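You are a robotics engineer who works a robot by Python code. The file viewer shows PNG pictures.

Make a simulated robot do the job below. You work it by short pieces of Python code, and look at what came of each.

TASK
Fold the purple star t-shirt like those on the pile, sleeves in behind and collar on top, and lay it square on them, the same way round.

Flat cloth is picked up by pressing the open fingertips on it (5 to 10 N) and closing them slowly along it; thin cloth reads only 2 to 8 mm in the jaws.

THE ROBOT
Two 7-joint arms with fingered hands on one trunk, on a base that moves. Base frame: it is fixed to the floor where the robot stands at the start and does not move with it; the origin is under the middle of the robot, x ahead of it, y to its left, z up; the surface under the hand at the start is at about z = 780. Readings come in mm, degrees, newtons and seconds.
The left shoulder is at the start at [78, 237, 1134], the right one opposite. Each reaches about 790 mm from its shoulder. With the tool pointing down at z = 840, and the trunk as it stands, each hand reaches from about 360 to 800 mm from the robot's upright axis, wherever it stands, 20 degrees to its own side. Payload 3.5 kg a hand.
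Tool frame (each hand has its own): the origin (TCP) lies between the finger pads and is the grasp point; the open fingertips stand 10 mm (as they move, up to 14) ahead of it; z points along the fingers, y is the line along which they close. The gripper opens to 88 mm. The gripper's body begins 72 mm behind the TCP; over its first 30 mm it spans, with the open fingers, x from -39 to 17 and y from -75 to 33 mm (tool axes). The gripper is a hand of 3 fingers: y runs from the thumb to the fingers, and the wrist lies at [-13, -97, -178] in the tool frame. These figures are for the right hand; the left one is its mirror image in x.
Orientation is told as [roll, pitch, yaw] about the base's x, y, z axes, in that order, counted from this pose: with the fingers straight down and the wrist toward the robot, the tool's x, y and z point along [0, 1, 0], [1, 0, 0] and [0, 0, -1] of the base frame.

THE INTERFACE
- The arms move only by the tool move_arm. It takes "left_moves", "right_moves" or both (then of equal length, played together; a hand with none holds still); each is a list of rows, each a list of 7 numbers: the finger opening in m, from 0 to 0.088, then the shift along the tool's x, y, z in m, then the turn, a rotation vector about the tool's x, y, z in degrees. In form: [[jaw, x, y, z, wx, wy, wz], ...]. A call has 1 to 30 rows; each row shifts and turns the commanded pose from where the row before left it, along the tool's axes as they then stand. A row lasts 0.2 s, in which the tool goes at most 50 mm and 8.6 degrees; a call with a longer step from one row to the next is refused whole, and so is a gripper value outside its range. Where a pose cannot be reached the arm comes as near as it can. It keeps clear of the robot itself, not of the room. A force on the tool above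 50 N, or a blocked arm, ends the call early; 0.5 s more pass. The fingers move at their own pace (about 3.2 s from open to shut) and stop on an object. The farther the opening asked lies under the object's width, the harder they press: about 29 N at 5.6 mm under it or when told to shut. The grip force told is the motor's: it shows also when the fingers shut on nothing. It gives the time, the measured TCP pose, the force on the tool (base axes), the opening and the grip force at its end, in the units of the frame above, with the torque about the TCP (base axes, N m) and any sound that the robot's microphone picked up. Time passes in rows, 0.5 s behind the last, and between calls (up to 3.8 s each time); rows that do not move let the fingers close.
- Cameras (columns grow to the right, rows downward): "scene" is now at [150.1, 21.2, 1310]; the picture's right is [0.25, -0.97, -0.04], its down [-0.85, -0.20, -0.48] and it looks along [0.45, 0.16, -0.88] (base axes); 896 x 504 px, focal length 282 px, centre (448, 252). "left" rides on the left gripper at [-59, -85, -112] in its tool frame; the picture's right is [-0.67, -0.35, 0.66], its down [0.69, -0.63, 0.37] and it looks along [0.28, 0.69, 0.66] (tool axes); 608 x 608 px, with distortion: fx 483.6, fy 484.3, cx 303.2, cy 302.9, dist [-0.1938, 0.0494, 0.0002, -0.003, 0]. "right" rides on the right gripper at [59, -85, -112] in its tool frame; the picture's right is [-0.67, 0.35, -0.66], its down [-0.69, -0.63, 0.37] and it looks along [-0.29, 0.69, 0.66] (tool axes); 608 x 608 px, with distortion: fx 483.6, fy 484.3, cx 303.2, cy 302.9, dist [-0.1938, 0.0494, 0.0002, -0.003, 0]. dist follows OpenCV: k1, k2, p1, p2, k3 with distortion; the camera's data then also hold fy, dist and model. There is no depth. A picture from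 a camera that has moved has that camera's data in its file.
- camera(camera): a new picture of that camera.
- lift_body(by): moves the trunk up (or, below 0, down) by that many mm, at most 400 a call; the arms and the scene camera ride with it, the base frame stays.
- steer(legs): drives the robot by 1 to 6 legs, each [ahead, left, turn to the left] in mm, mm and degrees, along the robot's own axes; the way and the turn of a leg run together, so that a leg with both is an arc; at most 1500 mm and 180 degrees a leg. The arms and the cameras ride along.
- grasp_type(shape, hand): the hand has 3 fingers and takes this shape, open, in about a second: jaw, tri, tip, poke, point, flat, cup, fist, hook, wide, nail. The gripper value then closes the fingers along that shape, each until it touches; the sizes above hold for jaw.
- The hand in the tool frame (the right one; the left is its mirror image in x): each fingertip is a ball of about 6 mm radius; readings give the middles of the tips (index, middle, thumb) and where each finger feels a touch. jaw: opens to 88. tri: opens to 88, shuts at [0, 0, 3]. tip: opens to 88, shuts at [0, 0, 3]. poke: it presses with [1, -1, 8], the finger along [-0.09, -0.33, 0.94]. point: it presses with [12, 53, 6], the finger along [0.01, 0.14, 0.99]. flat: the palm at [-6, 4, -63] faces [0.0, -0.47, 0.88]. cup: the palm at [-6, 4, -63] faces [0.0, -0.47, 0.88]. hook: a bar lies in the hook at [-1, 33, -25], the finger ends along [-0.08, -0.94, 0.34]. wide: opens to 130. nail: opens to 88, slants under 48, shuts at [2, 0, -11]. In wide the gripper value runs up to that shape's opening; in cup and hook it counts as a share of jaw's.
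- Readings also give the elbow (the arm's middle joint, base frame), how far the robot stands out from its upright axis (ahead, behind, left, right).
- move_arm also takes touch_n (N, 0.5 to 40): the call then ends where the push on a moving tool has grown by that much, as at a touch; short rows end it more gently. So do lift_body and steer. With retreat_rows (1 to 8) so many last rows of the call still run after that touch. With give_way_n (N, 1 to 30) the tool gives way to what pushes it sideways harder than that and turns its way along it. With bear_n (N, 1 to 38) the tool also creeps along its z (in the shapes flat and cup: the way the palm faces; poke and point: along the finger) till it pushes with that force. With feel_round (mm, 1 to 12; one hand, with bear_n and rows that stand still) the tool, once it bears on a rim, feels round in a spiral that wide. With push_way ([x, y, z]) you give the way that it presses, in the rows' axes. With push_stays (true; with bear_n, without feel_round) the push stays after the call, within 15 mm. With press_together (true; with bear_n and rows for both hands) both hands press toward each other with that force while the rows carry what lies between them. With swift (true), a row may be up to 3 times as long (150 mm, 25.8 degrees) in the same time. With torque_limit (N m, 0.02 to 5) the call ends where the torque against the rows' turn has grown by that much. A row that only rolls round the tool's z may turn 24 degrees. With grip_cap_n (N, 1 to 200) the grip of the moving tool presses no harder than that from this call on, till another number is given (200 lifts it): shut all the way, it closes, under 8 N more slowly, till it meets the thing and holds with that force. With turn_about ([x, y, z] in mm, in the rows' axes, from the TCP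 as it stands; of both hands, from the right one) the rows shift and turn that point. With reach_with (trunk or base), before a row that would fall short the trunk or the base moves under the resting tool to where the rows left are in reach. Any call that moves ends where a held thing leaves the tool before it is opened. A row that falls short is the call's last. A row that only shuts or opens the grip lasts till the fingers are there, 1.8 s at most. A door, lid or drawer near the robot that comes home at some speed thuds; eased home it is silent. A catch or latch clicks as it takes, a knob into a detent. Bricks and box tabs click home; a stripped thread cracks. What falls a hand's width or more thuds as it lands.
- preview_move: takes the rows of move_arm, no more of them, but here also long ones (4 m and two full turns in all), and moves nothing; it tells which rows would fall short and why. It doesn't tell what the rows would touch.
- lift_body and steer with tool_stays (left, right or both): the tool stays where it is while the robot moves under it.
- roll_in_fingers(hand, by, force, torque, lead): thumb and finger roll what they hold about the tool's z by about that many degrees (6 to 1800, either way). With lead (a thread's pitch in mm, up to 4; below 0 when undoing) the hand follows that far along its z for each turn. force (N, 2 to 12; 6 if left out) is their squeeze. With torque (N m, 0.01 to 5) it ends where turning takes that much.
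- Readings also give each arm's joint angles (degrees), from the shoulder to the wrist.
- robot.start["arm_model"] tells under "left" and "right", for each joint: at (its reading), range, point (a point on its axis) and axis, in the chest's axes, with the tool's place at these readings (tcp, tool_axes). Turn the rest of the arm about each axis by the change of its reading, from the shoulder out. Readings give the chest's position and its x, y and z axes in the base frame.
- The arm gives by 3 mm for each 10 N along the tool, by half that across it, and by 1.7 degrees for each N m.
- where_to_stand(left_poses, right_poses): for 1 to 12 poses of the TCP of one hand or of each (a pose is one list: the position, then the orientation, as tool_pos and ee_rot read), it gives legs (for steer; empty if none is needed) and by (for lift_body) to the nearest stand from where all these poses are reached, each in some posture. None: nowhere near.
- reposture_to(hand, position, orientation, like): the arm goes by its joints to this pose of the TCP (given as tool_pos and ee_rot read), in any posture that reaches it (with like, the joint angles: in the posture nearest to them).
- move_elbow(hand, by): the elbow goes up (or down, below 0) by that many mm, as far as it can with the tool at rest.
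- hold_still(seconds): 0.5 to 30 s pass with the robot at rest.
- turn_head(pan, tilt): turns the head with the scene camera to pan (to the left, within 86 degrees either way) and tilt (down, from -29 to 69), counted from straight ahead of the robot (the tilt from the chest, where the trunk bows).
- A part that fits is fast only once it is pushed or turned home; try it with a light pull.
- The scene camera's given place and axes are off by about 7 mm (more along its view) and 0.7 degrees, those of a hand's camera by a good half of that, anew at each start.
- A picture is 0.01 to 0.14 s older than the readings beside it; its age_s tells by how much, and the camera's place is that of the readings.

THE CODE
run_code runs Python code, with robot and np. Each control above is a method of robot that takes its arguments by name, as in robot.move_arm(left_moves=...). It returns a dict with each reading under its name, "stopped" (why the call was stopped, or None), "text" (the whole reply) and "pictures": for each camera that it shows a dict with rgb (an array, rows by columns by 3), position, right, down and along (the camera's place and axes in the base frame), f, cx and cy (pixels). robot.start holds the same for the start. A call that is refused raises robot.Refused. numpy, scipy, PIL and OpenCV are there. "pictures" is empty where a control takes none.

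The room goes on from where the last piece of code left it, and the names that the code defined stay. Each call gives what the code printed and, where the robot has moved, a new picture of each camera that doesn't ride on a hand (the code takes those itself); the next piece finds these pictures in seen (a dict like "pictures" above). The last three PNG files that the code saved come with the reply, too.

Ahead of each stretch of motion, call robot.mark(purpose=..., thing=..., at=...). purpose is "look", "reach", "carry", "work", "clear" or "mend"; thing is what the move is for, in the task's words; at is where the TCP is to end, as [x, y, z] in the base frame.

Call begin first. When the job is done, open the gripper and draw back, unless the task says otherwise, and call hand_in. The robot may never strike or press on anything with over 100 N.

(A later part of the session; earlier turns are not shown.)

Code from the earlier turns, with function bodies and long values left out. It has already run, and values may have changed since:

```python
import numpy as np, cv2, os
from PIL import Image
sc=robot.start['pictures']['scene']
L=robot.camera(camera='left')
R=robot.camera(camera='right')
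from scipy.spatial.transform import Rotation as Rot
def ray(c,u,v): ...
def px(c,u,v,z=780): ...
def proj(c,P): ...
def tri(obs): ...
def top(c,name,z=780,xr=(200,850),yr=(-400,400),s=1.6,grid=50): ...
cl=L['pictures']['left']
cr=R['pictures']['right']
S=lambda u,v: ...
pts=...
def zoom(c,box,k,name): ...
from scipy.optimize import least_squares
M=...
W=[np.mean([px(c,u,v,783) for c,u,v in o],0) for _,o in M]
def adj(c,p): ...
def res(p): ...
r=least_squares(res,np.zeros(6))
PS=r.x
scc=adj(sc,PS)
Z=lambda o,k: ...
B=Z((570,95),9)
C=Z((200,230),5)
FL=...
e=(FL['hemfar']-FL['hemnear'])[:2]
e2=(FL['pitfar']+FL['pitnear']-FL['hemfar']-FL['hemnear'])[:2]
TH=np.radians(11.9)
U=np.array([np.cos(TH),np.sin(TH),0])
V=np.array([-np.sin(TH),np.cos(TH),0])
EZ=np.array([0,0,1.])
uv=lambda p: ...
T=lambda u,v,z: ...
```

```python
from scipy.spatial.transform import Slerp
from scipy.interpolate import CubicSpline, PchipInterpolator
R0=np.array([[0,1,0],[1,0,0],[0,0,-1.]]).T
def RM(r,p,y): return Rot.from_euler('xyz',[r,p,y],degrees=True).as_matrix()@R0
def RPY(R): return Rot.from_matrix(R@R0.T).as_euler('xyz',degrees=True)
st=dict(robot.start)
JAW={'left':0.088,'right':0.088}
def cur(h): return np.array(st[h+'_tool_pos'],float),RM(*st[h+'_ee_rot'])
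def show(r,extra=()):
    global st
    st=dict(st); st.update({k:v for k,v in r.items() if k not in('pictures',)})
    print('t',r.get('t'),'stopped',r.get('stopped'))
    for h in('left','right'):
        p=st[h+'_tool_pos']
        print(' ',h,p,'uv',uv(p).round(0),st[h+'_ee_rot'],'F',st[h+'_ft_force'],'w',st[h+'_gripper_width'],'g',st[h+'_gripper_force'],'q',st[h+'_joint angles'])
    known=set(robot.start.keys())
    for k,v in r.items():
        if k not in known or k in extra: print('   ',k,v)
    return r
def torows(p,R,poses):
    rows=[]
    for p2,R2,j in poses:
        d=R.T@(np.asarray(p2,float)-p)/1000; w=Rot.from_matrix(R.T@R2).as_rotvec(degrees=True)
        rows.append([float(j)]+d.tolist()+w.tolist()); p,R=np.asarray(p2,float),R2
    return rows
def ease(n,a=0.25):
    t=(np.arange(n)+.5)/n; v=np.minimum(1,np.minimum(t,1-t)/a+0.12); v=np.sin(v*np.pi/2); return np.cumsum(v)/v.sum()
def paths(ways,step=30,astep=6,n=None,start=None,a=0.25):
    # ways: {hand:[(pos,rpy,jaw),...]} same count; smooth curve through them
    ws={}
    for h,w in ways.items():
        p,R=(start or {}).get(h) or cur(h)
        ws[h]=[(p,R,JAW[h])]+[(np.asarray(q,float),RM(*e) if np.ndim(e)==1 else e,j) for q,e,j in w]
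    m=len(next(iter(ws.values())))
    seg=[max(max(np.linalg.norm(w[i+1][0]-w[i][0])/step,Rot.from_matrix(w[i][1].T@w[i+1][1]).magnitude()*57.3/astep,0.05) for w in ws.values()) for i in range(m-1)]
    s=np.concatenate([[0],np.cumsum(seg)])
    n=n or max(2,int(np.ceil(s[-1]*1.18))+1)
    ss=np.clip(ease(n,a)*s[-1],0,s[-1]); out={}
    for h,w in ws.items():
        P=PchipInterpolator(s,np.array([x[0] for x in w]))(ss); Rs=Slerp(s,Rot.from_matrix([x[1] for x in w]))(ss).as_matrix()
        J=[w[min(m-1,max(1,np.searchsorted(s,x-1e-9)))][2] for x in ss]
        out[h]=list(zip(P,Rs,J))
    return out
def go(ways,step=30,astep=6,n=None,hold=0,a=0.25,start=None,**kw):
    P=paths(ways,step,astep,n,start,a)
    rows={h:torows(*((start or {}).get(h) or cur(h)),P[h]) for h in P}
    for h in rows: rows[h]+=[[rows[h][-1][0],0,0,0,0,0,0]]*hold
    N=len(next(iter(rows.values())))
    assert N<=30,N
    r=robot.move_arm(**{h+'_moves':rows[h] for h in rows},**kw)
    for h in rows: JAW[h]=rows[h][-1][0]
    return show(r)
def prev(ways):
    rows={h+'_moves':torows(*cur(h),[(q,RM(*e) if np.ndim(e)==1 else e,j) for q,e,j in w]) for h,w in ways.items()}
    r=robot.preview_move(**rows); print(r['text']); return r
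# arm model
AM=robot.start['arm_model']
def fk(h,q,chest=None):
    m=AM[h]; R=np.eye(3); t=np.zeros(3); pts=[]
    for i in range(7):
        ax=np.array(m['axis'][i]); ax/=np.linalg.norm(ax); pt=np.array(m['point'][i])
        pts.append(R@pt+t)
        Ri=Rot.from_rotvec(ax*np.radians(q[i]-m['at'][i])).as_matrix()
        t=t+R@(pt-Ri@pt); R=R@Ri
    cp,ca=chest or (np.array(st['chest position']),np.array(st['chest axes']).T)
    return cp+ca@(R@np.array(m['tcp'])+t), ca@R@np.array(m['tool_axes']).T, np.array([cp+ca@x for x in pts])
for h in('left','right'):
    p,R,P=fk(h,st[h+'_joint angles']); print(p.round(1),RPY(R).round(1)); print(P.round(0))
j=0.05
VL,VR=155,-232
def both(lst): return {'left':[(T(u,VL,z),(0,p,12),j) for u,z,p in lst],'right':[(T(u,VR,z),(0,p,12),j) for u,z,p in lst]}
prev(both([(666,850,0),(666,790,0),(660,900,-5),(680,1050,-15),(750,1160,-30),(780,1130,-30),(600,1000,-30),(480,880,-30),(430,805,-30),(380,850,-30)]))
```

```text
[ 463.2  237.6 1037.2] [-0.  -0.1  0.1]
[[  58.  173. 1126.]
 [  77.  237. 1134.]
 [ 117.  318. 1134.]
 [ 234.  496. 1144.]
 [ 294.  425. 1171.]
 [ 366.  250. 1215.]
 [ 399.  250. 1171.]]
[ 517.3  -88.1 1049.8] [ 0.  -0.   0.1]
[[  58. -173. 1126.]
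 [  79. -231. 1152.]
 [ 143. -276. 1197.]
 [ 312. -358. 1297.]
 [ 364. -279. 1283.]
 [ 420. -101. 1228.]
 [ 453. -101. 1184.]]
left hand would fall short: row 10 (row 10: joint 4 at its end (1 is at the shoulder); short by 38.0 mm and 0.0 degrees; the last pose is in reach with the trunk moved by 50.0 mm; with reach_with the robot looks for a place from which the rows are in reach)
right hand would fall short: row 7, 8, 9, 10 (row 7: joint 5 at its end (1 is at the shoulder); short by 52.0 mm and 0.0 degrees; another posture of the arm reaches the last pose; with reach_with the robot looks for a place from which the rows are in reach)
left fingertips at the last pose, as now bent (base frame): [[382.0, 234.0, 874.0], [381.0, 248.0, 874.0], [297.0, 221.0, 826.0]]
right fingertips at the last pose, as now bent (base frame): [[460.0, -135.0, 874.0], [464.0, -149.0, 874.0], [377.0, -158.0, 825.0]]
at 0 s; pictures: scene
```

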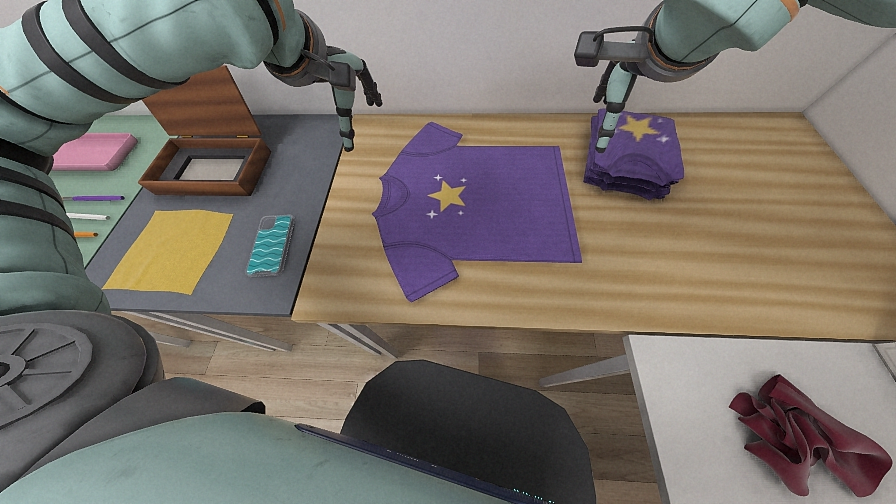

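```python
def ik(h,p,R,q0,chest=None,wq=0.02):
    lo,hi=np.array(AM[h]['range']).T
    def f(q):
        pp,RR,_=fk(h,q,chest); return np.concatenate([pp-p,Rot.from_matrix(RR@R.T).as_rotvec(degrees=True)*3,wq*(q-q0)])
    r=least_squares(f,np.clip(q0,lo+2.1,hi-2.1),bounds=(lo+2,hi-2),max_nfev=60)
    return r.x,np.linalg.norm(r.fun[:3]),np.linalg.norm(r.fun[3:6])/3
for pt,ue in((-10,440),(-20,440),(-20,470),(-30,470)):
    print('---',pt,ue)
    r=prev(both([(666,850,0),(666,790,0),(660,900,-5),(680,1050,-10),(750,1160,-10),(790,1130,-10),(600,1000,-10),(500,880,pt),(ue,805,pt),(ue-30,850,pt)]))
print(r.keys())
```

```text
--- -10 440
left hand would fall short: row 10 (row 10: joint 4 at its end (1 is at the shoulder); short by 25.0 mm and 0.0 degrees; the last pose is in reach with the trunk moved by 50.0 mm; with reach_with the robot looks for a place from which the rows are in reach)
right hand would fall short: row 5, 6, 7, 8, 9, 10 (row 5: joint 7 at its end (1 is at the shoulder); short by 55.0 mm and 0.0 degrees; another posture of the arm reaches the last pose; with reach_with the robot looks for a place from which the rows are in reach)
left fingertips at the last pose, as now bent (base frame): [[417.0, 241.0, 858.0], [415.0, 255.0, 857.0], [320.0, 226.0, 842.0]]
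right fingertips at the last pose, as now bent (base frame): [[494.0, -128.0, 858.0], [498.0, -141.0, 857.0], [400.0, -153.0, 842.0]]
--- -20 440
left hand would fall short: row 10 (row 10: joint 4 at its end (1 is at the shoulder); short by 26.0 mm and 0.0 degrees; the last pose is in reach with the trunk moved by 50.0 mm; with reach_with the robot looks for a place from which the rows are in reach)
right hand would fall short: row 5, 6, 7, 8, 9, 10 (row 5: joint 7 at its end (1 is at the shoulder); short by 55.0 mm and 0.0 degrees; another posture of the arm reaches the last pose; with reach_with the robot looks for a place from which the rows are in reach)
left fingertips at the last pose, as now bent (base frame): [[415.0, 241.0, 867.0], [413.0, 255.0, 866.0], [323.0, 226.0, 833.0]]
right fingertips at the last pose, as now bent (base frame): [[493.0, -128.0, 866.0], [497.0, -142.0, 866.0], [402.0, -153.0, 833.0]]
--- -20 470
right hand would fall short: row 5, 6, 7, 8, 9, 10 (row 5: joint 7 at its end (1 is at the shoulder); short by 55.0 mm and 0.0 degrees; another posture of the arm reaches the last pose; with reach_with the robot looks for a place from which the rows are in reach)
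left fingertips at the last pose, as now bent (base frame): [[444.0, 247.0, 867.0], [443.0, 261.0, 866.0], [352.0, 232.0, 834.0]]
right fingertips at the last pose, as now bent (base frame): [[522.0, -122.0, 866.0], [526.0, -136.0, 866.0], [432.0, -146.0, 833.0]]
--- -30 470
right hand would fall short: row 5, 6, 7, 8, 9, 10 (row 5: joint 7 at its end (1 is at the shoulder); short by 55.0 mm and 0.0 degrees; another posture of the arm reaches the last pose; with reach_with the robot looks for a place from which the rows are in reach)
left fingertips at the last pose, as now bent (base frame): [[441.0, 246.0, 874.0], [439.0, 260.0, 874.0], [356.0, 233.0, 826.0]]
right fingertips at the last pose, as now bent (base frame): [[519.0, -123.0, 874.0], [523.0, -136.0, 874.0], [435.0, -146.0, 826.0]]
dict_keys(['stopped', 'text', 'right hand would fall short', 'left fingertips at the last pose, as now bent (base frame)', 'right fingertips at the last pose, as now bent (base frame)', 'pictures'])
at 0 s; pictures: scene
```

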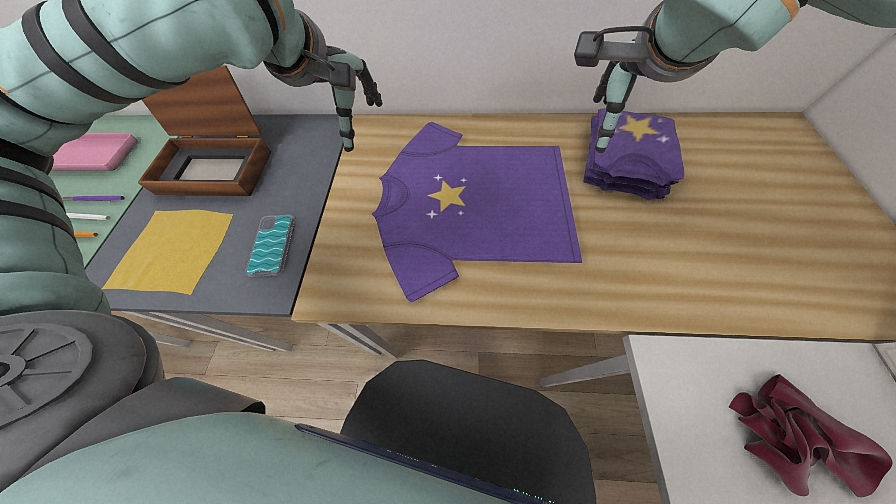

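```python
rng=np.random.default_rng(0)
def sols(h,p,R,chest=None,n=25):
    lo,hi=np.array(AM[h]['range']).T; out=[]
    for _ in range(n):
        q,e,a=ik(h,p,R,lo+(hi-lo)*rng.uniform(.1,.9,7),chest,wq=0.002)
        if e<2 and a<1: out.append(q)
    return out
def track(h,poses,q0=None,chest=None,sub=3,pr=True):
    q=np.array(st[h+'_joint angles'] if q0 is None else q0,float); p0,Rr,_=fk(h,q,chest)
    for p,e,*_ in poses:
        R=RM(*e); sl=Slerp([0,1],Rot.from_matrix([Rr,R]))
        for t in np.arange(1,sub+1)/sub: q,er,ar=ik(h,p0+(p-p0)*t,sl(t).as_matrix(),q,chest)
        p0,Rr=p,R
        if pr: print(h,uv(p).round(0),round(p[2]),e,q.round(0),'err',round(er),round(ar),'elbow',fk(h,q,chest)[2][3].round(0))
    return q
w=both([(666,850,0),(666,790,0),(660,900,-5),(680,1050,-10),(750,1160,-10),(790,1130,-10),(600,1000,-10),(500,880,-20),(440,805,-20),(420,850,-20)])
track('right',w['right']); track('left',w['left'])
for p,e,_ in (w['right'][1],w['right'][5],w['right'][8]):
    print(p,e)
    for q in sorted(sols('right',p,RM(*e),n=14),key=lambda q:(q[5]>0,q[2])): print('  ',q.round(0),fk('right',q)[2][3].round(0))
```

```text
right [ 666. -232.] 850 (0, 0, 12) [  93.   31.  -96.   53. -115.   45. -149.] err 0 0 elbow [ 380. -272. 1120.]
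right [ 666. -232.] 790 (0, 0, 12) [  87.   25.  -95.   44. -115.   40. -150.] err 0 0 elbow [ 376. -252. 1077.]
right [ 660. -232.] 900 (0, -5, 12) [  98.   38.  -96.   66. -124.   46. -137.] err 0 0 elbow [ 375. -301. 1155.]
right [ 680. -232.] 1050 (0, -10, 12) [ 110.   42.  -92.   65. -115.   54. -150.] err 0 0 elbow [ 365. -300. 1225.]
right [ 750. -232.] 1160 (0, -10, 12) [ 119.   27. -102.   31.  -90.   53. -170.] err 15 7 elbow [ 364. -212. 1251.]
right [ 790. -232.] 1130 (0, -10, 12) [ 114.   21. -100.   22.  -90.   46. -170.] err 29 11 elbow [ 372. -190. 1216.]
right [ 600. -232.] 1000 (0, -10, 12) [ 115.   53. -106.   94. -129.   49. -120.] err 0 0 elbow [ 339. -349. 1253.]
right [ 500. -232.] 880 (0, -20, 12) [  94.   61.  -99.  115. -162.   58. -105.] err 11 11 elbow [ 325. -410. 1172.]
right [ 440. -232.] 805 (0, -20, 12) [  19.   41.  -24.  117. -162.   54. -170.] err 17 17 elbow [ 142. -424.  898.]
right [ 420. -232.] 850 (0, -20, 12) [  40.   64.  -45.  126. -162.   62. -142.] err 18 17 elbow [ 213. -480. 1013.]
left [666. 155.] 850 (0, 0, 12) [ 56.  55. -45.  89.  64. -81.  79.] err 0 0 elbow [ 280.  436. 1031.]
left [666. 155.] 790 (0, 0, 12) [ 52.  51. -48.  83.  56. -73.  77.] err 0 0 elbow [ 276.  425. 1004.]
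left [660. 155.] 900 (0, -5, 12) [ 57.  60. -43.  97.  64. -85.  84.] err 0 0 elbow [ 274.  451. 1049.]
left [680. 155.] 1050 (0, -10, 12) [ 71.  64. -39.  96.  77. -98.  82.] err 0 0 elbow [ 295.  447. 1115.]
left [750. 155.] 1160 (0, -10, 12) [ 91.  53. -38.  64.  80. -99.  64.] err 0 0 elbow [ 343.  382. 1176.]
left [790. 155.] 1130 (0, -10, 12) [ 93.  47. -40.  49.  74. -88.  53.] err 0 0 elbow [ 357.  353. 1173.]
left [600. 155.] 1000 (0, -10, 12) [ 62.  72. -41. 118.  76. -99.  99.] err 0 0 elbow [ 252.  483. 1109.]
left [500. 155.] 880 (0, -20, 12) [  38.   70.  -50.  139.   38. -101.  120.] err 0 0 elbow [ 194.  499. 1036.]
left [440. 155.] 805 (0, -20, 12) [  27.   65.  -60.  139.   18. -103.  126.] err 0 0 elbow [160. 492. 988.]
left [420. 155.] 850 (0, -20, 12) [-12. -21.  -3. 142.   2. -73.  13.] err 19 2 elbow [-11. 131. 852.]
[699.52635509 -89.68209707 790.        ] (0, 0, 12)
   [  93.   23. -113.   44.   99.  -32.   50.] [ 380. -238. 1100.]
   [ 78.  24. -69.  44.  70. -51.  47.] [ 365. -258. 1040.]
   [ 70.  18. -45.  44.  55. -60.  41.] [ 352. -248. 1007.]
   [ 67.  14. -30.  43.  45. -64.  35.] [ 344. -234.  990.]
   [ 65.   9. -16.  43.  36. -67.  30.] [ 336. -216.  978.]
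   [ 96. -15. 122.  44. -61. -42. -29.] [ 341.  -97. 1072.]
   [  92.   24. -109.   44. -101.   33. -147.] [ 379. -242. 1095.]
   [  88.   25.  -98.   44. -112.   39. -149.] [ 376. -250. 1081.]
   [  84.   25.  -87.   44. -122.   43. -153.] [ 373. -256. 1066.]
   [  83.   25.  -85.   44. -123.   44. -153.] [ 372. -256. 1064.]
   [  77.   23.  -67.   44. -139.   52. -161.] [ 364. -258. 1037.]
   [ 99. -13. 133.  44.  91.  37. 130.] [ 346. -101. 1085.]
[ 820.86146924  -64.11277808 1130.        ] (0, -10, 12)
[ 478.38332446 -136.28424297  805.        ] (0, -20, 12)
   [ 48.  56. -69. 124.  18. -76. 104.] [ 246. -448.  996.]
   [ 43.  55. -63. 124.  19. -76.  99.] [ 233. -447.  979.]
   [ 36.  51. -55. 124.  19. -75.  91.] [ 211. -441.  952.]
   [ 34.  49. -52. 124.  19. -75.  88.] [ 204. -437.  942.]
   [ 18.  31. -30. 123.  20. -74.  59.] [ 136. -377.  865.]
   [ 11.  17. -20. 122.  20. -74.  40.] [ 100. -314.  834.]
   [  9.   8. -14. 122.  20. -74.  30.] [  85. -272.  825.]
   [  21.   37.  -36.  123.  158.   75. -154.] [ 155. -400.  885.]
at 0 s; pictures: none, as the robot has not moved
```

```python
def wts(l,r_):
    r=robot.where_to_stand(left_poses=l,right_poses=r_); print(r['text'])
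wts([[860,-180,845,0,0,-60]],[[860,-335,845,0,0,10]])
wts([[860,-180,845,0,-20,-30]],[[860,-335,845,0,-20,10]])
wts([[860,-180,1060,0,-40,-30],[690,-180,850,0,-20,-30]],[[860,-335,1060,0,-40,10],[690,-335,850,0,-20,10]])
hov=T(650,VR,930)
q1,e,a=ik('right',hov,RM(0,0,12),np.array([85,40,-65,70,65,-65,65.]));print(q1.round(0),e,a)
q0=np.array(st['right_joint angles'])
for t in np.linspace(0,1,11):
    p,R,P=fk('right',q0+(q1-q0)*t); print(p.round(0),'u',uv(p).round(0),'cam',(p+R@[59,-85,-112]).round(0),'wr',P[6].round(0))
def both2(lst):
    o={'left':[],'right':[]}
    for c,yaw,pt in lst:
        d=np.array([-np.sin(np.radians(yaw)),np.cos(np.radians(yaw)),0])*(VL-VR)/2
        o['left'].append((np.array(c)+d,(0,pt,yaw),j)); o['right'].append((np.array(c)-d,(0,pt,yaw),j))
    return o
c0=T(666,(VL+VR)/2,790);print(c0)
w=both2([(c0,12,0),((655,100,900),12,-5),((680,105,1050),6,-20),((750,110,1150),0,-30),((775,110,1125),0,-30),((600,110,990),0,-30),((480,110,870),0,-30),((425,110,805),0,-30),((400,110,850),0,-30)])
track('right',w['right'],q1); track('left',w['left'])
```

```text
legs: None
by: None
legs: [[150.0, 0.0, 0.0], [0.0, 0.0, -15.0]]
by: -100.0
legs: [[150.0, 0.0, 0.0], [0.0, 0.0, -15.0]]
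by: -100.0
[ 85.  36. -64.  66.  79. -72.  59.] 0.0017583933288494017 0.0017288444859953848
[ 517.  -88. 1050.] u [ 488. -193.] cam [ 432.  -29. 1162.] wr [ 453. -101. 1184.]
[ 497.  -19. 1046.] u [ 483. -121.] cam [ 453.   -4. 1191.] wr [ 461.  -80. 1177.]
[ 491.   46. 1073.] u [489. -57.] cam [ 489.    2. 1220.] wr [ 471.  -60. 1176.]
[ 509.   90. 1122.] u [517. -17.] cam [ 535.  -12. 1233.] wr [ 486.  -44. 1182.]
[ 555.  103. 1171.] u [564. -13.] cam [ 578.  -39. 1221.] wr [ 507.  -37. 1189.]
[ 618.   85. 1199.] u [622. -44.] cam [ 607.  -66. 1185.] wr [ 535.  -38. 1192.]
[ 682.   43. 1191.] u [676. -98.] cam [ 615.  -83. 1138.] wr [ 565.  -49. 1186.]
[ 728.   -8. 1147.] u [ 711. -158.] cam [ 607.  -85. 1094.] wr [ 593.  -66. 1168.]
[ 744.  -54. 1076.] u [ 717. -206.] cam [ 594.  -74. 1065.] wr [ 613.  -85. 1139.]
[727. -83. 998.] u [ 695. -231.] cam [ 586.  -61. 1050.] wr [ 624. -104. 1103.]
[684. -93. 930.] u [ 650. -232.] cam [ 588.  -53. 1042.] wr [ 624. -119. 1064.]
[659.62584522  99.65939155 790.        ]
right [ 666. -232.] 790 (0, 0, 12) [ 77.  23. -68.  44.  69. -51.  46.] err 0 0 elbow [ 364. -258. 1038.]
right [ 662. -231.] 900 (0, -5, 12) [ 82.  35. -66.  65.  69. -63.  60.] err 0 0 elbow [ 368. -309. 1085.]
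right [ 667. -230.] 1050 (0, -20, 6) [ 90.  43. -61.  80.  62. -74.  78.] err 0 0 elbow [ 367. -332. 1141.]
right [ 717. -236.] 1150 (0, -30, 0) [100.  37. -60.  65.  57. -72.  77.] err 0 0 elbow [ 376. -288. 1182.]
right [ 741. -242.] 1125 (0, -30, 0) [ 99.  33. -62.  56.  54. -65.  73.] err 0 0 elbow [ 380. -269. 1172.]
right [ 570. -205.] 990 (0, -30, 0) [ 76.  46. -63. 112.  44. -98. 111.] err 0 0 elbow [ 344. -371. 1079.]
right [ 452. -181.] 870 (0, -30, 0) [  57.   43.  -73.  127.   27. -114.  127.] err 0 0 elbow [ 296. -383.  984.]
right [ 399. -169.] 805 (0, -30, 0) [  48.   40.  -82.  126.   14. -116.  133.] err 0 0 elbow [ 264. -382.  943.]
right [ 374. -164.] 850 (0, -30, 0) [  45.   39.  -76.  136.   20. -127.  130.] err 0 0 elbow [ 253. -381.  932.]
left [666. 155.] 790 (0, 0, 12) [ 53.  52. -48.  83.  56. -73.  77.] err 0 0 elbow [ 276.  426. 1005.]
left [661. 156.] 900 (0, -5, 12) [ 57.  60. -44.  97.  64. -85.  84.] err 0 0 elbow [ 274.  451. 1051.]
left [707. 155.] 1050 (0, -20, 6) [ 67.  64. -38.  96.  64. -80.  73.] err 0 0 elbow [ 284.  455. 1102.]
left [796. 142.] 1150 (0, -30, 0) [ 82.  56. -37.  69.  64. -64.  46.] err 0 0 elbow [ 330.  405. 1138.]
left [821. 137.] 1125 (0, -30, 0) [ 82.  51. -38.  60.  61. -58.  41.] err 0 0 elbow [ 342.  386. 1131.]
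left [650. 173.] 990 (0, -30, 0) [ 42.  70. -28. 115.  43. -65.  76.] err 0 0 elbow [ 209.  498. 1053.]
left [532. 198.] 870 (0, -30, 0) [  9.  68. -23. 131.  13. -60.  89.] err 0 0 elbow [ 99. 513. 999.]
left [478. 209.] 805 (0, -30, 0) [ -5.  62. -24. 130.  -8. -53.  92.] err 0 0 elbow [ 40. 500. 971.]
left [454. 214.] 850 (0, -30, 0) [-10.  68. -18. 140.  -2. -59.  94.] err 0 0 elbow [  26.  516. 1005.]
at 0 s; pictures: scene
```

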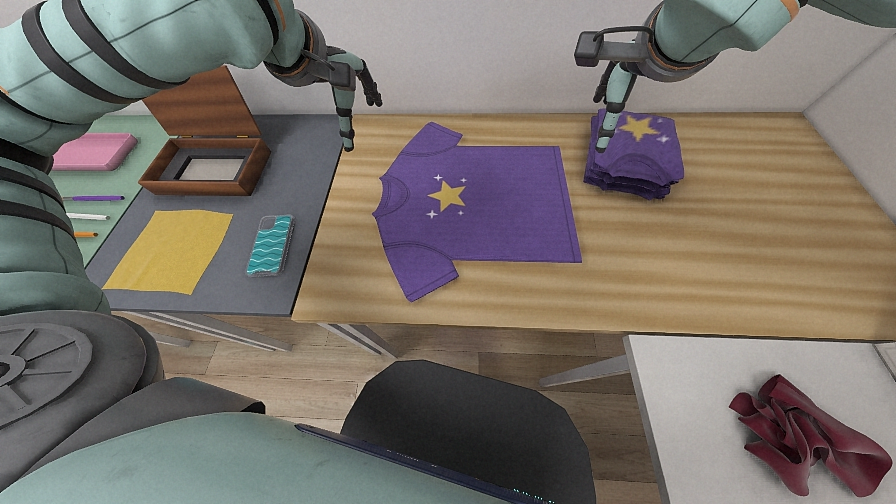

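```python
robot.mark(purpose='reach',thing='purple star t-shirt, hem at the far fold line',at=T(666,VR,790).round(0).tolist())
try:
    r=show(robot.reposture_to(hand='right',position=hov.tolist(),orientation=[0,0,12],like=q1.tolist()))
    ok=True
except robot.Refused as e:
    print('refused',e); ok=False
def cam(n):
    c=robot.camera(camera=n)['pictures'][n]
    return adj(c,PS) if n=='scene' else c
def save(c,n): Image.fromarray(c['rgb']).save(n)
if ok:
    cr1=cam('right'); sc1=cam('scene')
    robot.mark(purpose='reach',thing='purple star t-shirt, shoulder and hem at the far fold line',at=T(666,VL,790).round(0).tolist())
    r=go({'left':[(T(640,VL+5,910),(0,0,10),0.05),(T(666,VL,825),(0,0,12),0.05)],'right':[(T(660,VR,875),(0,0,12),0.05),(T(666,VR,825),(0,0,12),0.05)]},step=32)
    print(r['left_fingertips'],r['right_fingertips'])
    cl2=cam('left');cr2=cam('right'); save(cl2,'l.png');save(cr2,'r.png');save(cr1,'c.png')
```

```text
t 3.8 stopped None
  left [466.4, 237.7, 1034.2] uv [505. 136.] [-0.1, 0.2, 0.1] F [0.2, 0.2, 0.2] w 87.6 g 0.1 q [65.8, 78.9, -35.2, 130.3, 101.4, -106.0, 98.1]
  right [684.8, -92.6, 928.0] uv [ 651. -232.] [0.0, 0.1, 12.0] F [-1.1, 1.1, 0.4] w 88.0 g 0.1 q [84.5, 36.6, -62.7, 66.9, 78.4, -73.4, 59.6]
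t 7.5 stopped None
  left [619.4, 288.4, 827.4] uv [666. 154.] [-0.1, -0.2, 11.9] F [0.5, 1.5, -0.1] w 48.8 g 0.1 q [52.8, 53.4, -43.7, 88.3, 59.8, -79.8, 78.0]
  right [698.5, -90.3, 827.5] uv [ 665. -232.] [-0.1, 0.1, 12.1] F [0.0, -0.4, -0.3] w 50.8 g 0.0 q [77.8, 28.0, -64.3, 53.3, 69.1, -59.5, 51.5]
    left joints allow a turn about the tool's z of [100.0, -100.0]
    right joints allow a turn about the tool's z of [50.0, -40.0]
[[-5.2, 31.1, 3.6], [9.3, 31.0, 3.7], [0.1, -31.1, 2.8]] [[5.1, 31.1, 2.3], [-8.8, 31.7, 3.1], [0.7, -31.8, 3.0]]
at 8 s; pictures: scene, l.png, r.png, c.png
```

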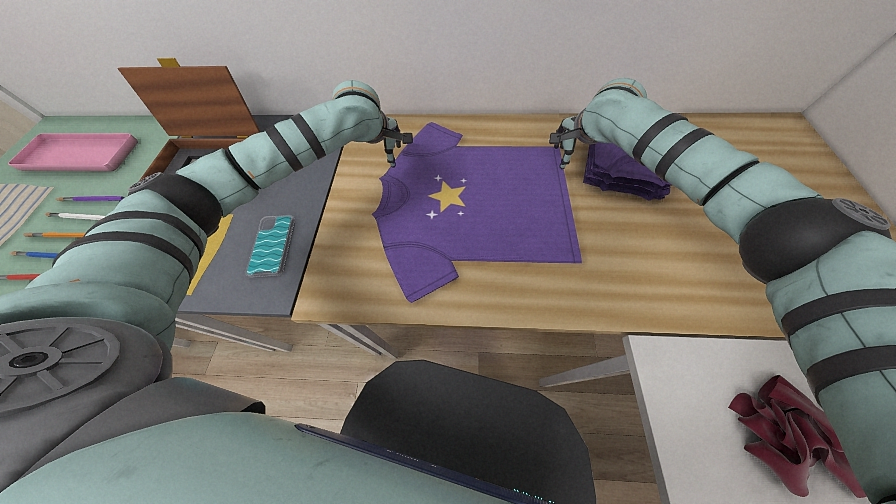

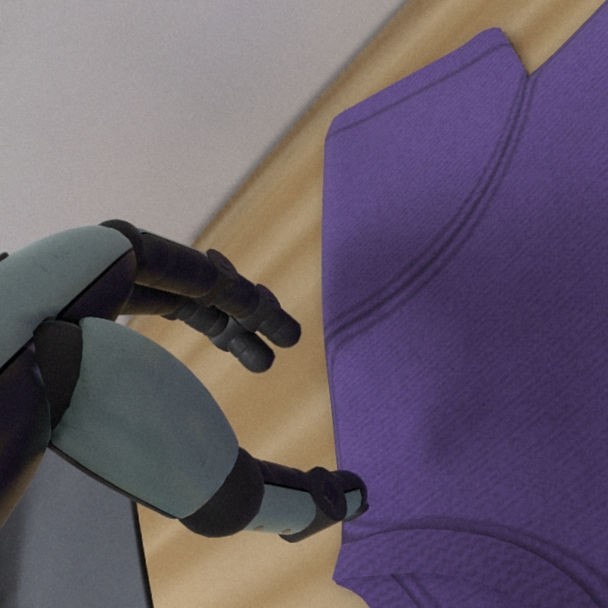

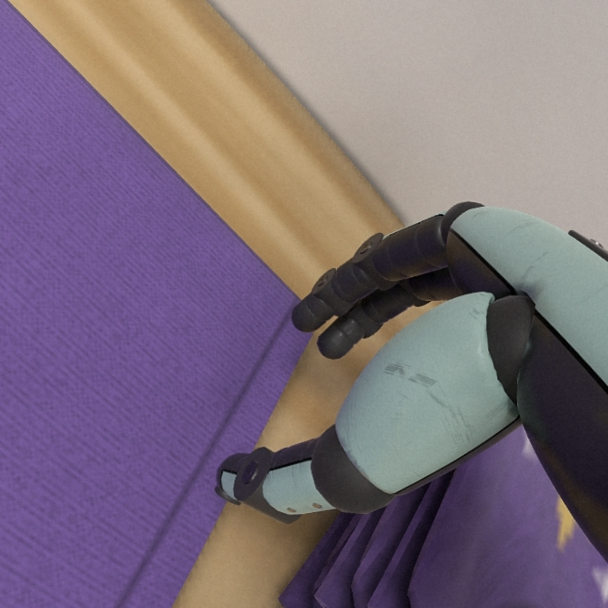

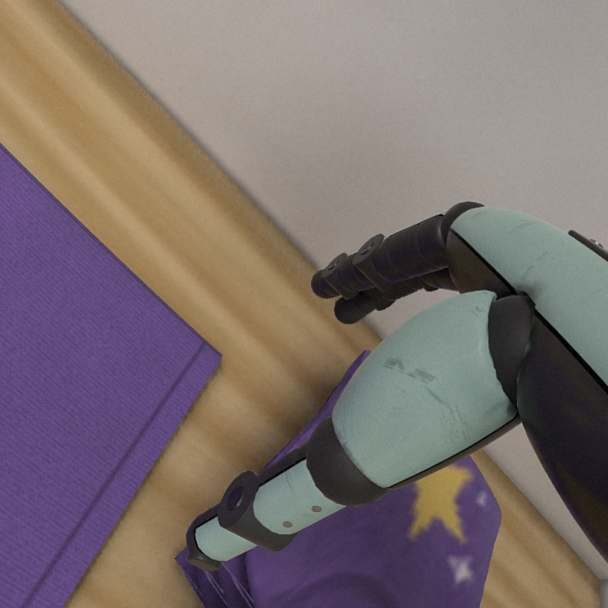

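```python
def tips(h):
    p,R=cur(h); return [p+R@np.array(t) for t in st[h+'_fingertips']]
def topm(c,name,marks=(),z=782,xr=(500,850),yr=(100,450),s=2.5,grid=50):
    im=top(c,None,z,xr,yr,s,grid)
    for p in marks: cv2.circle(im,(int((yr[1]-p[1])*s),int((xr[1]-p[0])*s)),int(6*s),(255,60,0),1)
    if name: Image.fromarray(im).save(name)
    return im
a=topm(cl2,None,tips('left'),xr=(520,850),yr=(100,400)); b=topm(cr2,None,tips('right'),xr=(520,850),yr=(-230,70))
Image.fromarray(np.hstack([a,b])).save('a.png')
print('hem corner',tri([(cr,224.5,265),(cr1,221.5,356),(cl,569,15)]), px(cr1,221.5,356,782))
print('pit',tri([(cl,430,213),(cl2,529,76),(cr,6,105)]),px(cl2,529,76,782))
print('collar tip',tri([(cl,383,433),(cl2,333,577)]))
print('hem edge',[uv(px(cr2,*p,782)).round(1) for p in [(172,605),(255,447),(305,350)]],'side',[uv(px(cr2,*p,782)).round(1) for p in [(8,1),(296,295)]])
```

```text
hem corner (array([779.57613496, -91.13843269, 784.4488881 ]), [np.float64(2.1620512666333194), np.float64(0.7967829272540831), np.float64(1.5074671298257023)]) [780.72059264 -92.05859345 782.        ]
pit (array([732.52574125, 166.49133717, 776.17562602]), [np.float64(2.9791360909898814), np.float64(0.4542226850723245), np.float64(2.979080057827218)]) [726.00715634 167.71471155 782.        ]
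collar tip (array([572.93430576, 327.60171194, 786.46037021]), [np.float64(1.0242731499243791), np.float64(1.024273149924426)])
hem edge [array([ 602.2, -252.9]), array([ 667.7, -253.3]), array([ 723.7, -253.7])] side [array([744.6, -47. ]), array([ 745.4, -235.7])]
at 8 s; pictures: a.png
```

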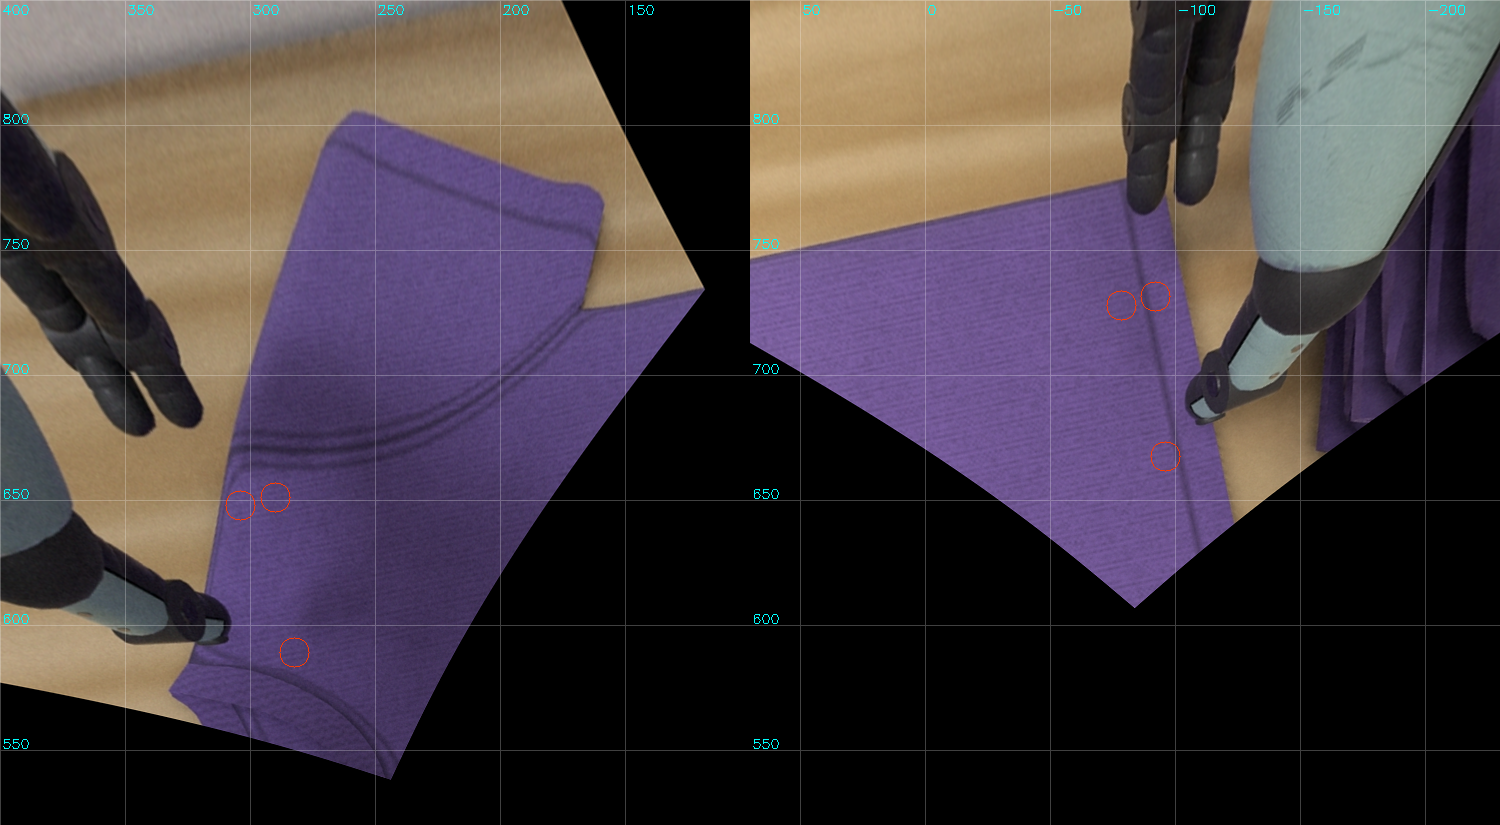

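```python
r=go({'left':[(T(666,VL-1,795),(0,0,12),0.05)],'right':[(T(666,VR,795),(0,0,12),0.05)]},step=12)
still=lambda j,n:[[j,0,0,0,0,0,0]]*n
r=show(robot.move_arm(left_moves=still(0.05,5),right_moves=still(0.05,5),bear_n=7))
print(r['text'])
```

```text
t 9.0 stopped None
  left [619.8, 288.5, 795.2] uv [666. 154.] [-0.1, -0.2, 11.9] F [-0.2, -0.4, 0.9] w 48.8 g 0.1 q [50.9, 51.1, -44.7, 85.0, 55.4, -75.3, 76.7]
  right [699.7, -89.0, 794.5] uv [ 666. -231.] [0.0, 0.1, 12.0] F [-0.7, -0.3, 0.8] w 50.8 g 0.0 q [76.0, 24.5, -64.8, 47.3, 66.8, -54.5, 48.3]
    left joints allow a turn about the tool's z of [90.0, -100.0]
    right joints allow a turn about the tool's z of [40.0, -30.0]
t 10.5 stopped None
  left [619.6, 288.3, 790.5] uv [666. 154.] [-0.1, -0.2, 11.9] F [0.3, -0.9, 7.9] w 49.6 g 0.2 q [50.8, 50.4, -44.9, 83.8, 54.7, -74.2, 76.0]
  right [699.5, -88.9, 791.1] uv [ 666. -231.] [0.1, -0.3, 12.0] F [0.2, 0.3, 6.9] w 50.4 g 0.0 q [75.8, 23.8, -64.8, 45.9, 66.3, -53.2, 47.6]
    left_mean force [0.01, -0.62, 4.41]
    right_mean force [0.44, -0.17, 3.86]
    left joints allow a turn about the tool's z of [90.0, -90.0]
    right joints allow a turn about the tool's z of [40.0, -20.0]
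t: 10.5
left_tool_pos: [619.6, 288.3, 790.5]
left_ee_rot: [-0.1, -0.2, 11.9]
left_ft_force: [0.3, -0.9, 7.9]
left_mean force: [0.01, -0.62, 4.41]
left_torque: [0.08, 0.12, 0.12]
left_gripper_width: 49.6
left_gripper_force: 0.2
left_shape: jaw
left_fingertips: [[-5.2, 31.1, 3.6], [9.3, 31.0, 3.7], [0.1, -31.1, 2.8]]
left_joint angles: [50.8, 50.4, -44.9, 83.8, 54.7, -74.2, 76.0]
left_elbow: [272.0, 424.0, 998.0]
right_tool_pos: [699.5, -88.9, 791.1]
right_ee_rot: [0.1, -0.3, 12.0]
right_ft_force: [0.2, 0.3, 6.9]
right_mean force: [0.44, -0.17, 3.86]
right_torque: [-0.24, -0.15, -0.11]
right_gripper_width: 50.4
right_gripper_force: 0.0
right_shape: jaw
right_fingertips: [[5.1, 31.1, 2.3], [-8.8, 31.7, 3.1], [0.7, -31.8, 3.0]]
right_joint angles: [75.8, 23.8, -64.8, 45.9, 66.3, -53.2, 47.6]
right_elbow: [362.0, -263.0, 1034.0]
left joints allow a turn about the tool's z of: [90.0, -90.0]
right joints allow a turn about the tool's z of: [40.0, -20.0]
trunk travel left (down, up): [-209.0, 246.0]
robot x, y, heading: [-1.4, 0.5, 0.0]
stands out: [760.0, 230.0, 500.0, 330.0]
chest position: [20.3, 0.4, 1131.7]
chest axes: [[0.987, -0.0001, -0.1607], [0.0, 1.0, -0.0003], [0.1607, 0.0003, 0.987]]
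head pan, tilt: [14.8, 52.4]
at 10 s; pictures: scene
```

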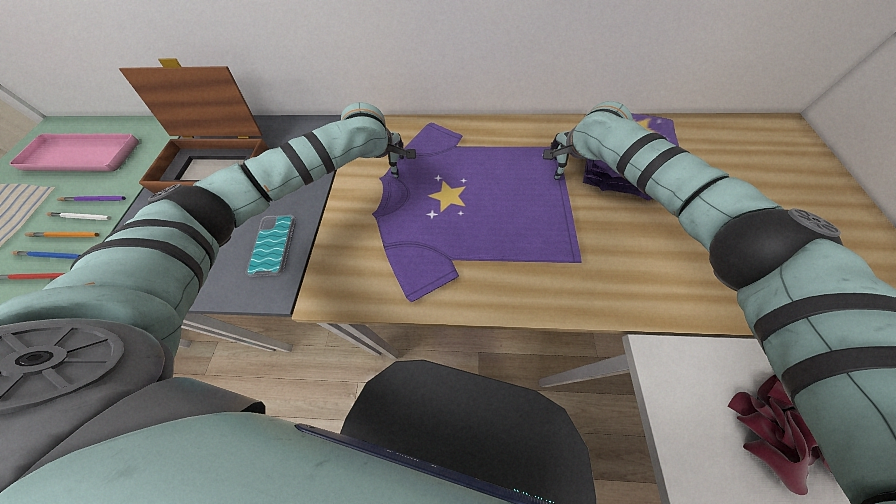

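```python
def closerows(j0,step=0.005,hold=3):
    js=list(np.arange(j0-step,0.004,-step))+[0.0]*hold
    return [[float(j),0,0,0,0,0,0] for j in js]
rows=closerows(0.05)
r=show(robot.move_arm(left_moves=rows,right_moves=rows,bear_n=7)); JAW.update(left=0,right=0)
print(r['left_fingertips'],r['right_fingertips'])
def pics(crop=(300,60,720,340),k=3):
    global cL,cR,cS
    cL,cR,cS=cam('left'),cam('right'),cam('scene')
    Image.fromarray(np.hstack([cL['rgb'],cR['rgb']])).save('h.png'); zoom(cS,crop,k,'s.png')
pics()
```

```text
t 16.6 stopped None
  left [619.5, 288.3, 790.0] uv [666. 154.] [-0.2, -0.2, 11.9] F [-0.7, 0.6, 8.7] w 5.4 g 29.0 q [50.8, 50.2, -44.8, 83.6, 54.8, -74.2, 75.9]
  right [699.5, -88.9, 790.4] uv [ 666. -231.] [0.2, -0.4, 12.0] F [0.7, 1.7, 6.9] w 6.0 g 29.0 q [75.7, 23.6, -64.6, 45.6, 66.3, -52.9, 47.2]
    left_mean force [-0.03, -0.13, 6.94]
    right_mean force [0.37, 0.87, 6.76]
    left joints allow a turn about the tool's z of [90.0, -90.0]
    right joints allow a turn about the tool's z of [40.0, -20.0]
[[-6.3, 7.3, 3.1], [8.3, 5.9, 1.1], [-2.3, -4.1, 1.3]] [[5.5, 9.3, 3.1], [-8.9, 8.6, 2.0], [1.0, -5.8, 1.1]]
at 17 s; pictures: scene, h.png, s.png
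```

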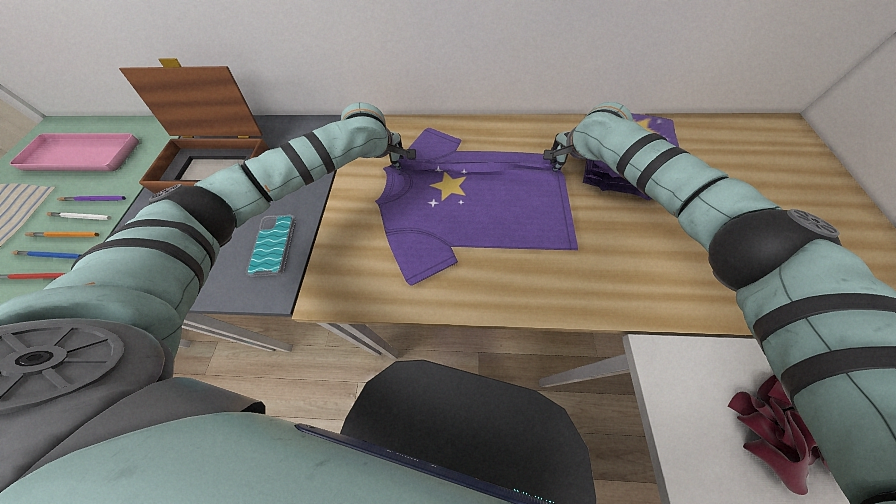

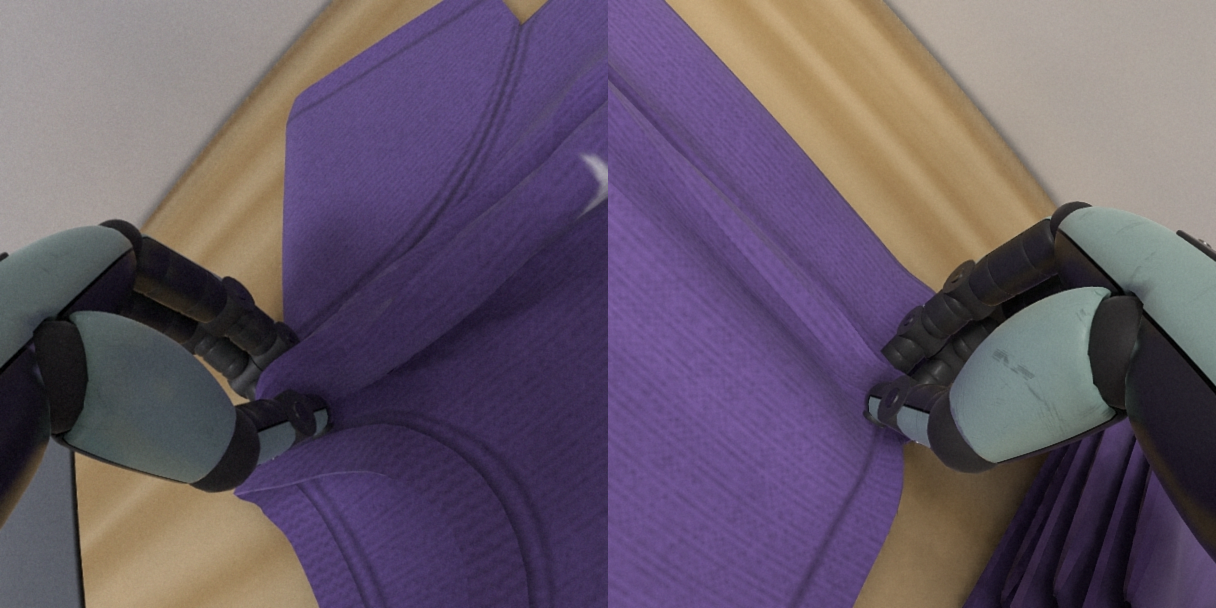

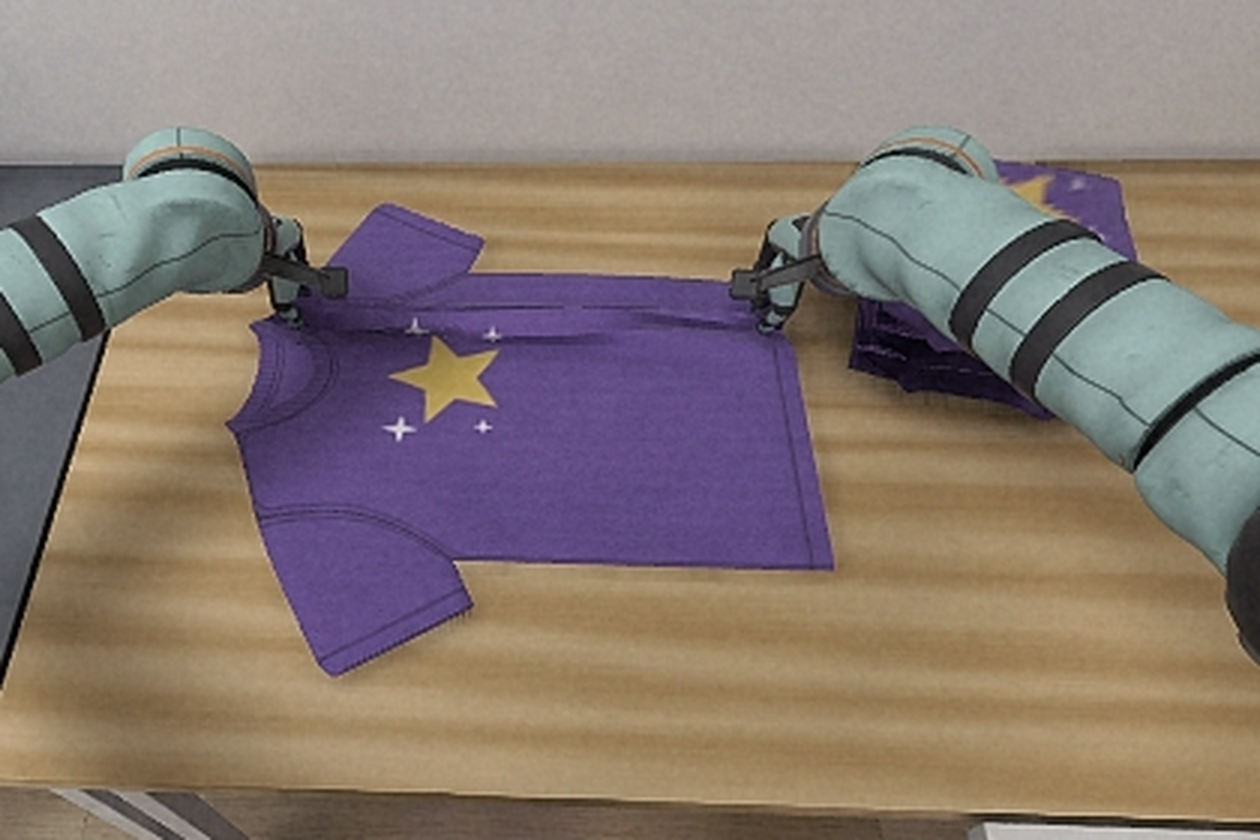

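```python
def pair(lst,D,j=0.0):
    o={'left':[],'right':[]}
    for c,yaw,pt in lst:
        d=np.array([-np.sin(np.radians(yaw)),np.cos(np.radians(yaw)),0])*D/2
        o['left'].append((np.array(c,float)+d,(0,pt,yaw),j)); o['right'].append((np.array(c,float)-d,(0,pt,yaw),j))
    return o
pl,pr_=cur('left')[0],cur('right')[0]; D0=np.linalg.norm(pl-pr_); c0=(pl+pr_)/2; print(D0,c0)
robot.mark(purpose='work',thing='purple star t-shirt: lift by the fold line, turn it face down with one side in',at=[680,298,1000])
r=go(pair([(c0+[0,0,40],11.9,0),((668,103,910),10,-6),((685,106,1000),7,-14)],D0+2),step=20)
pics()
```

```text
385.5904563134311 [659.5  99.7 790.2]
t 20.0 stopped None
  left [663.4, 297.8, 996.7] uv [711. 155.] [0.3, -13.7, 7.2] F [-0.2, -0.5, -1.5] w 0.0 g 29.1 q [63.3, 59.5, -35.6, 92.4, 64.8, -83.9, 71.3]
  right [709.5, -85.5, 994.4] uv [ 677. -230.] [-0.1, -13.5, 7.2] F [-1.4, 2.7, -0.1] w 2.0 g 29.4 q [85.9, 38.1, -58.8, 73.3, 64.3, -73.4, 70.9]
    left joints allow a turn about the tool's z of [100.0, -80.0]
    right joints allow a turn about the tool's z of [70.0, -70.0]
at 21 s; pictures: scene, h.png, s.png
```

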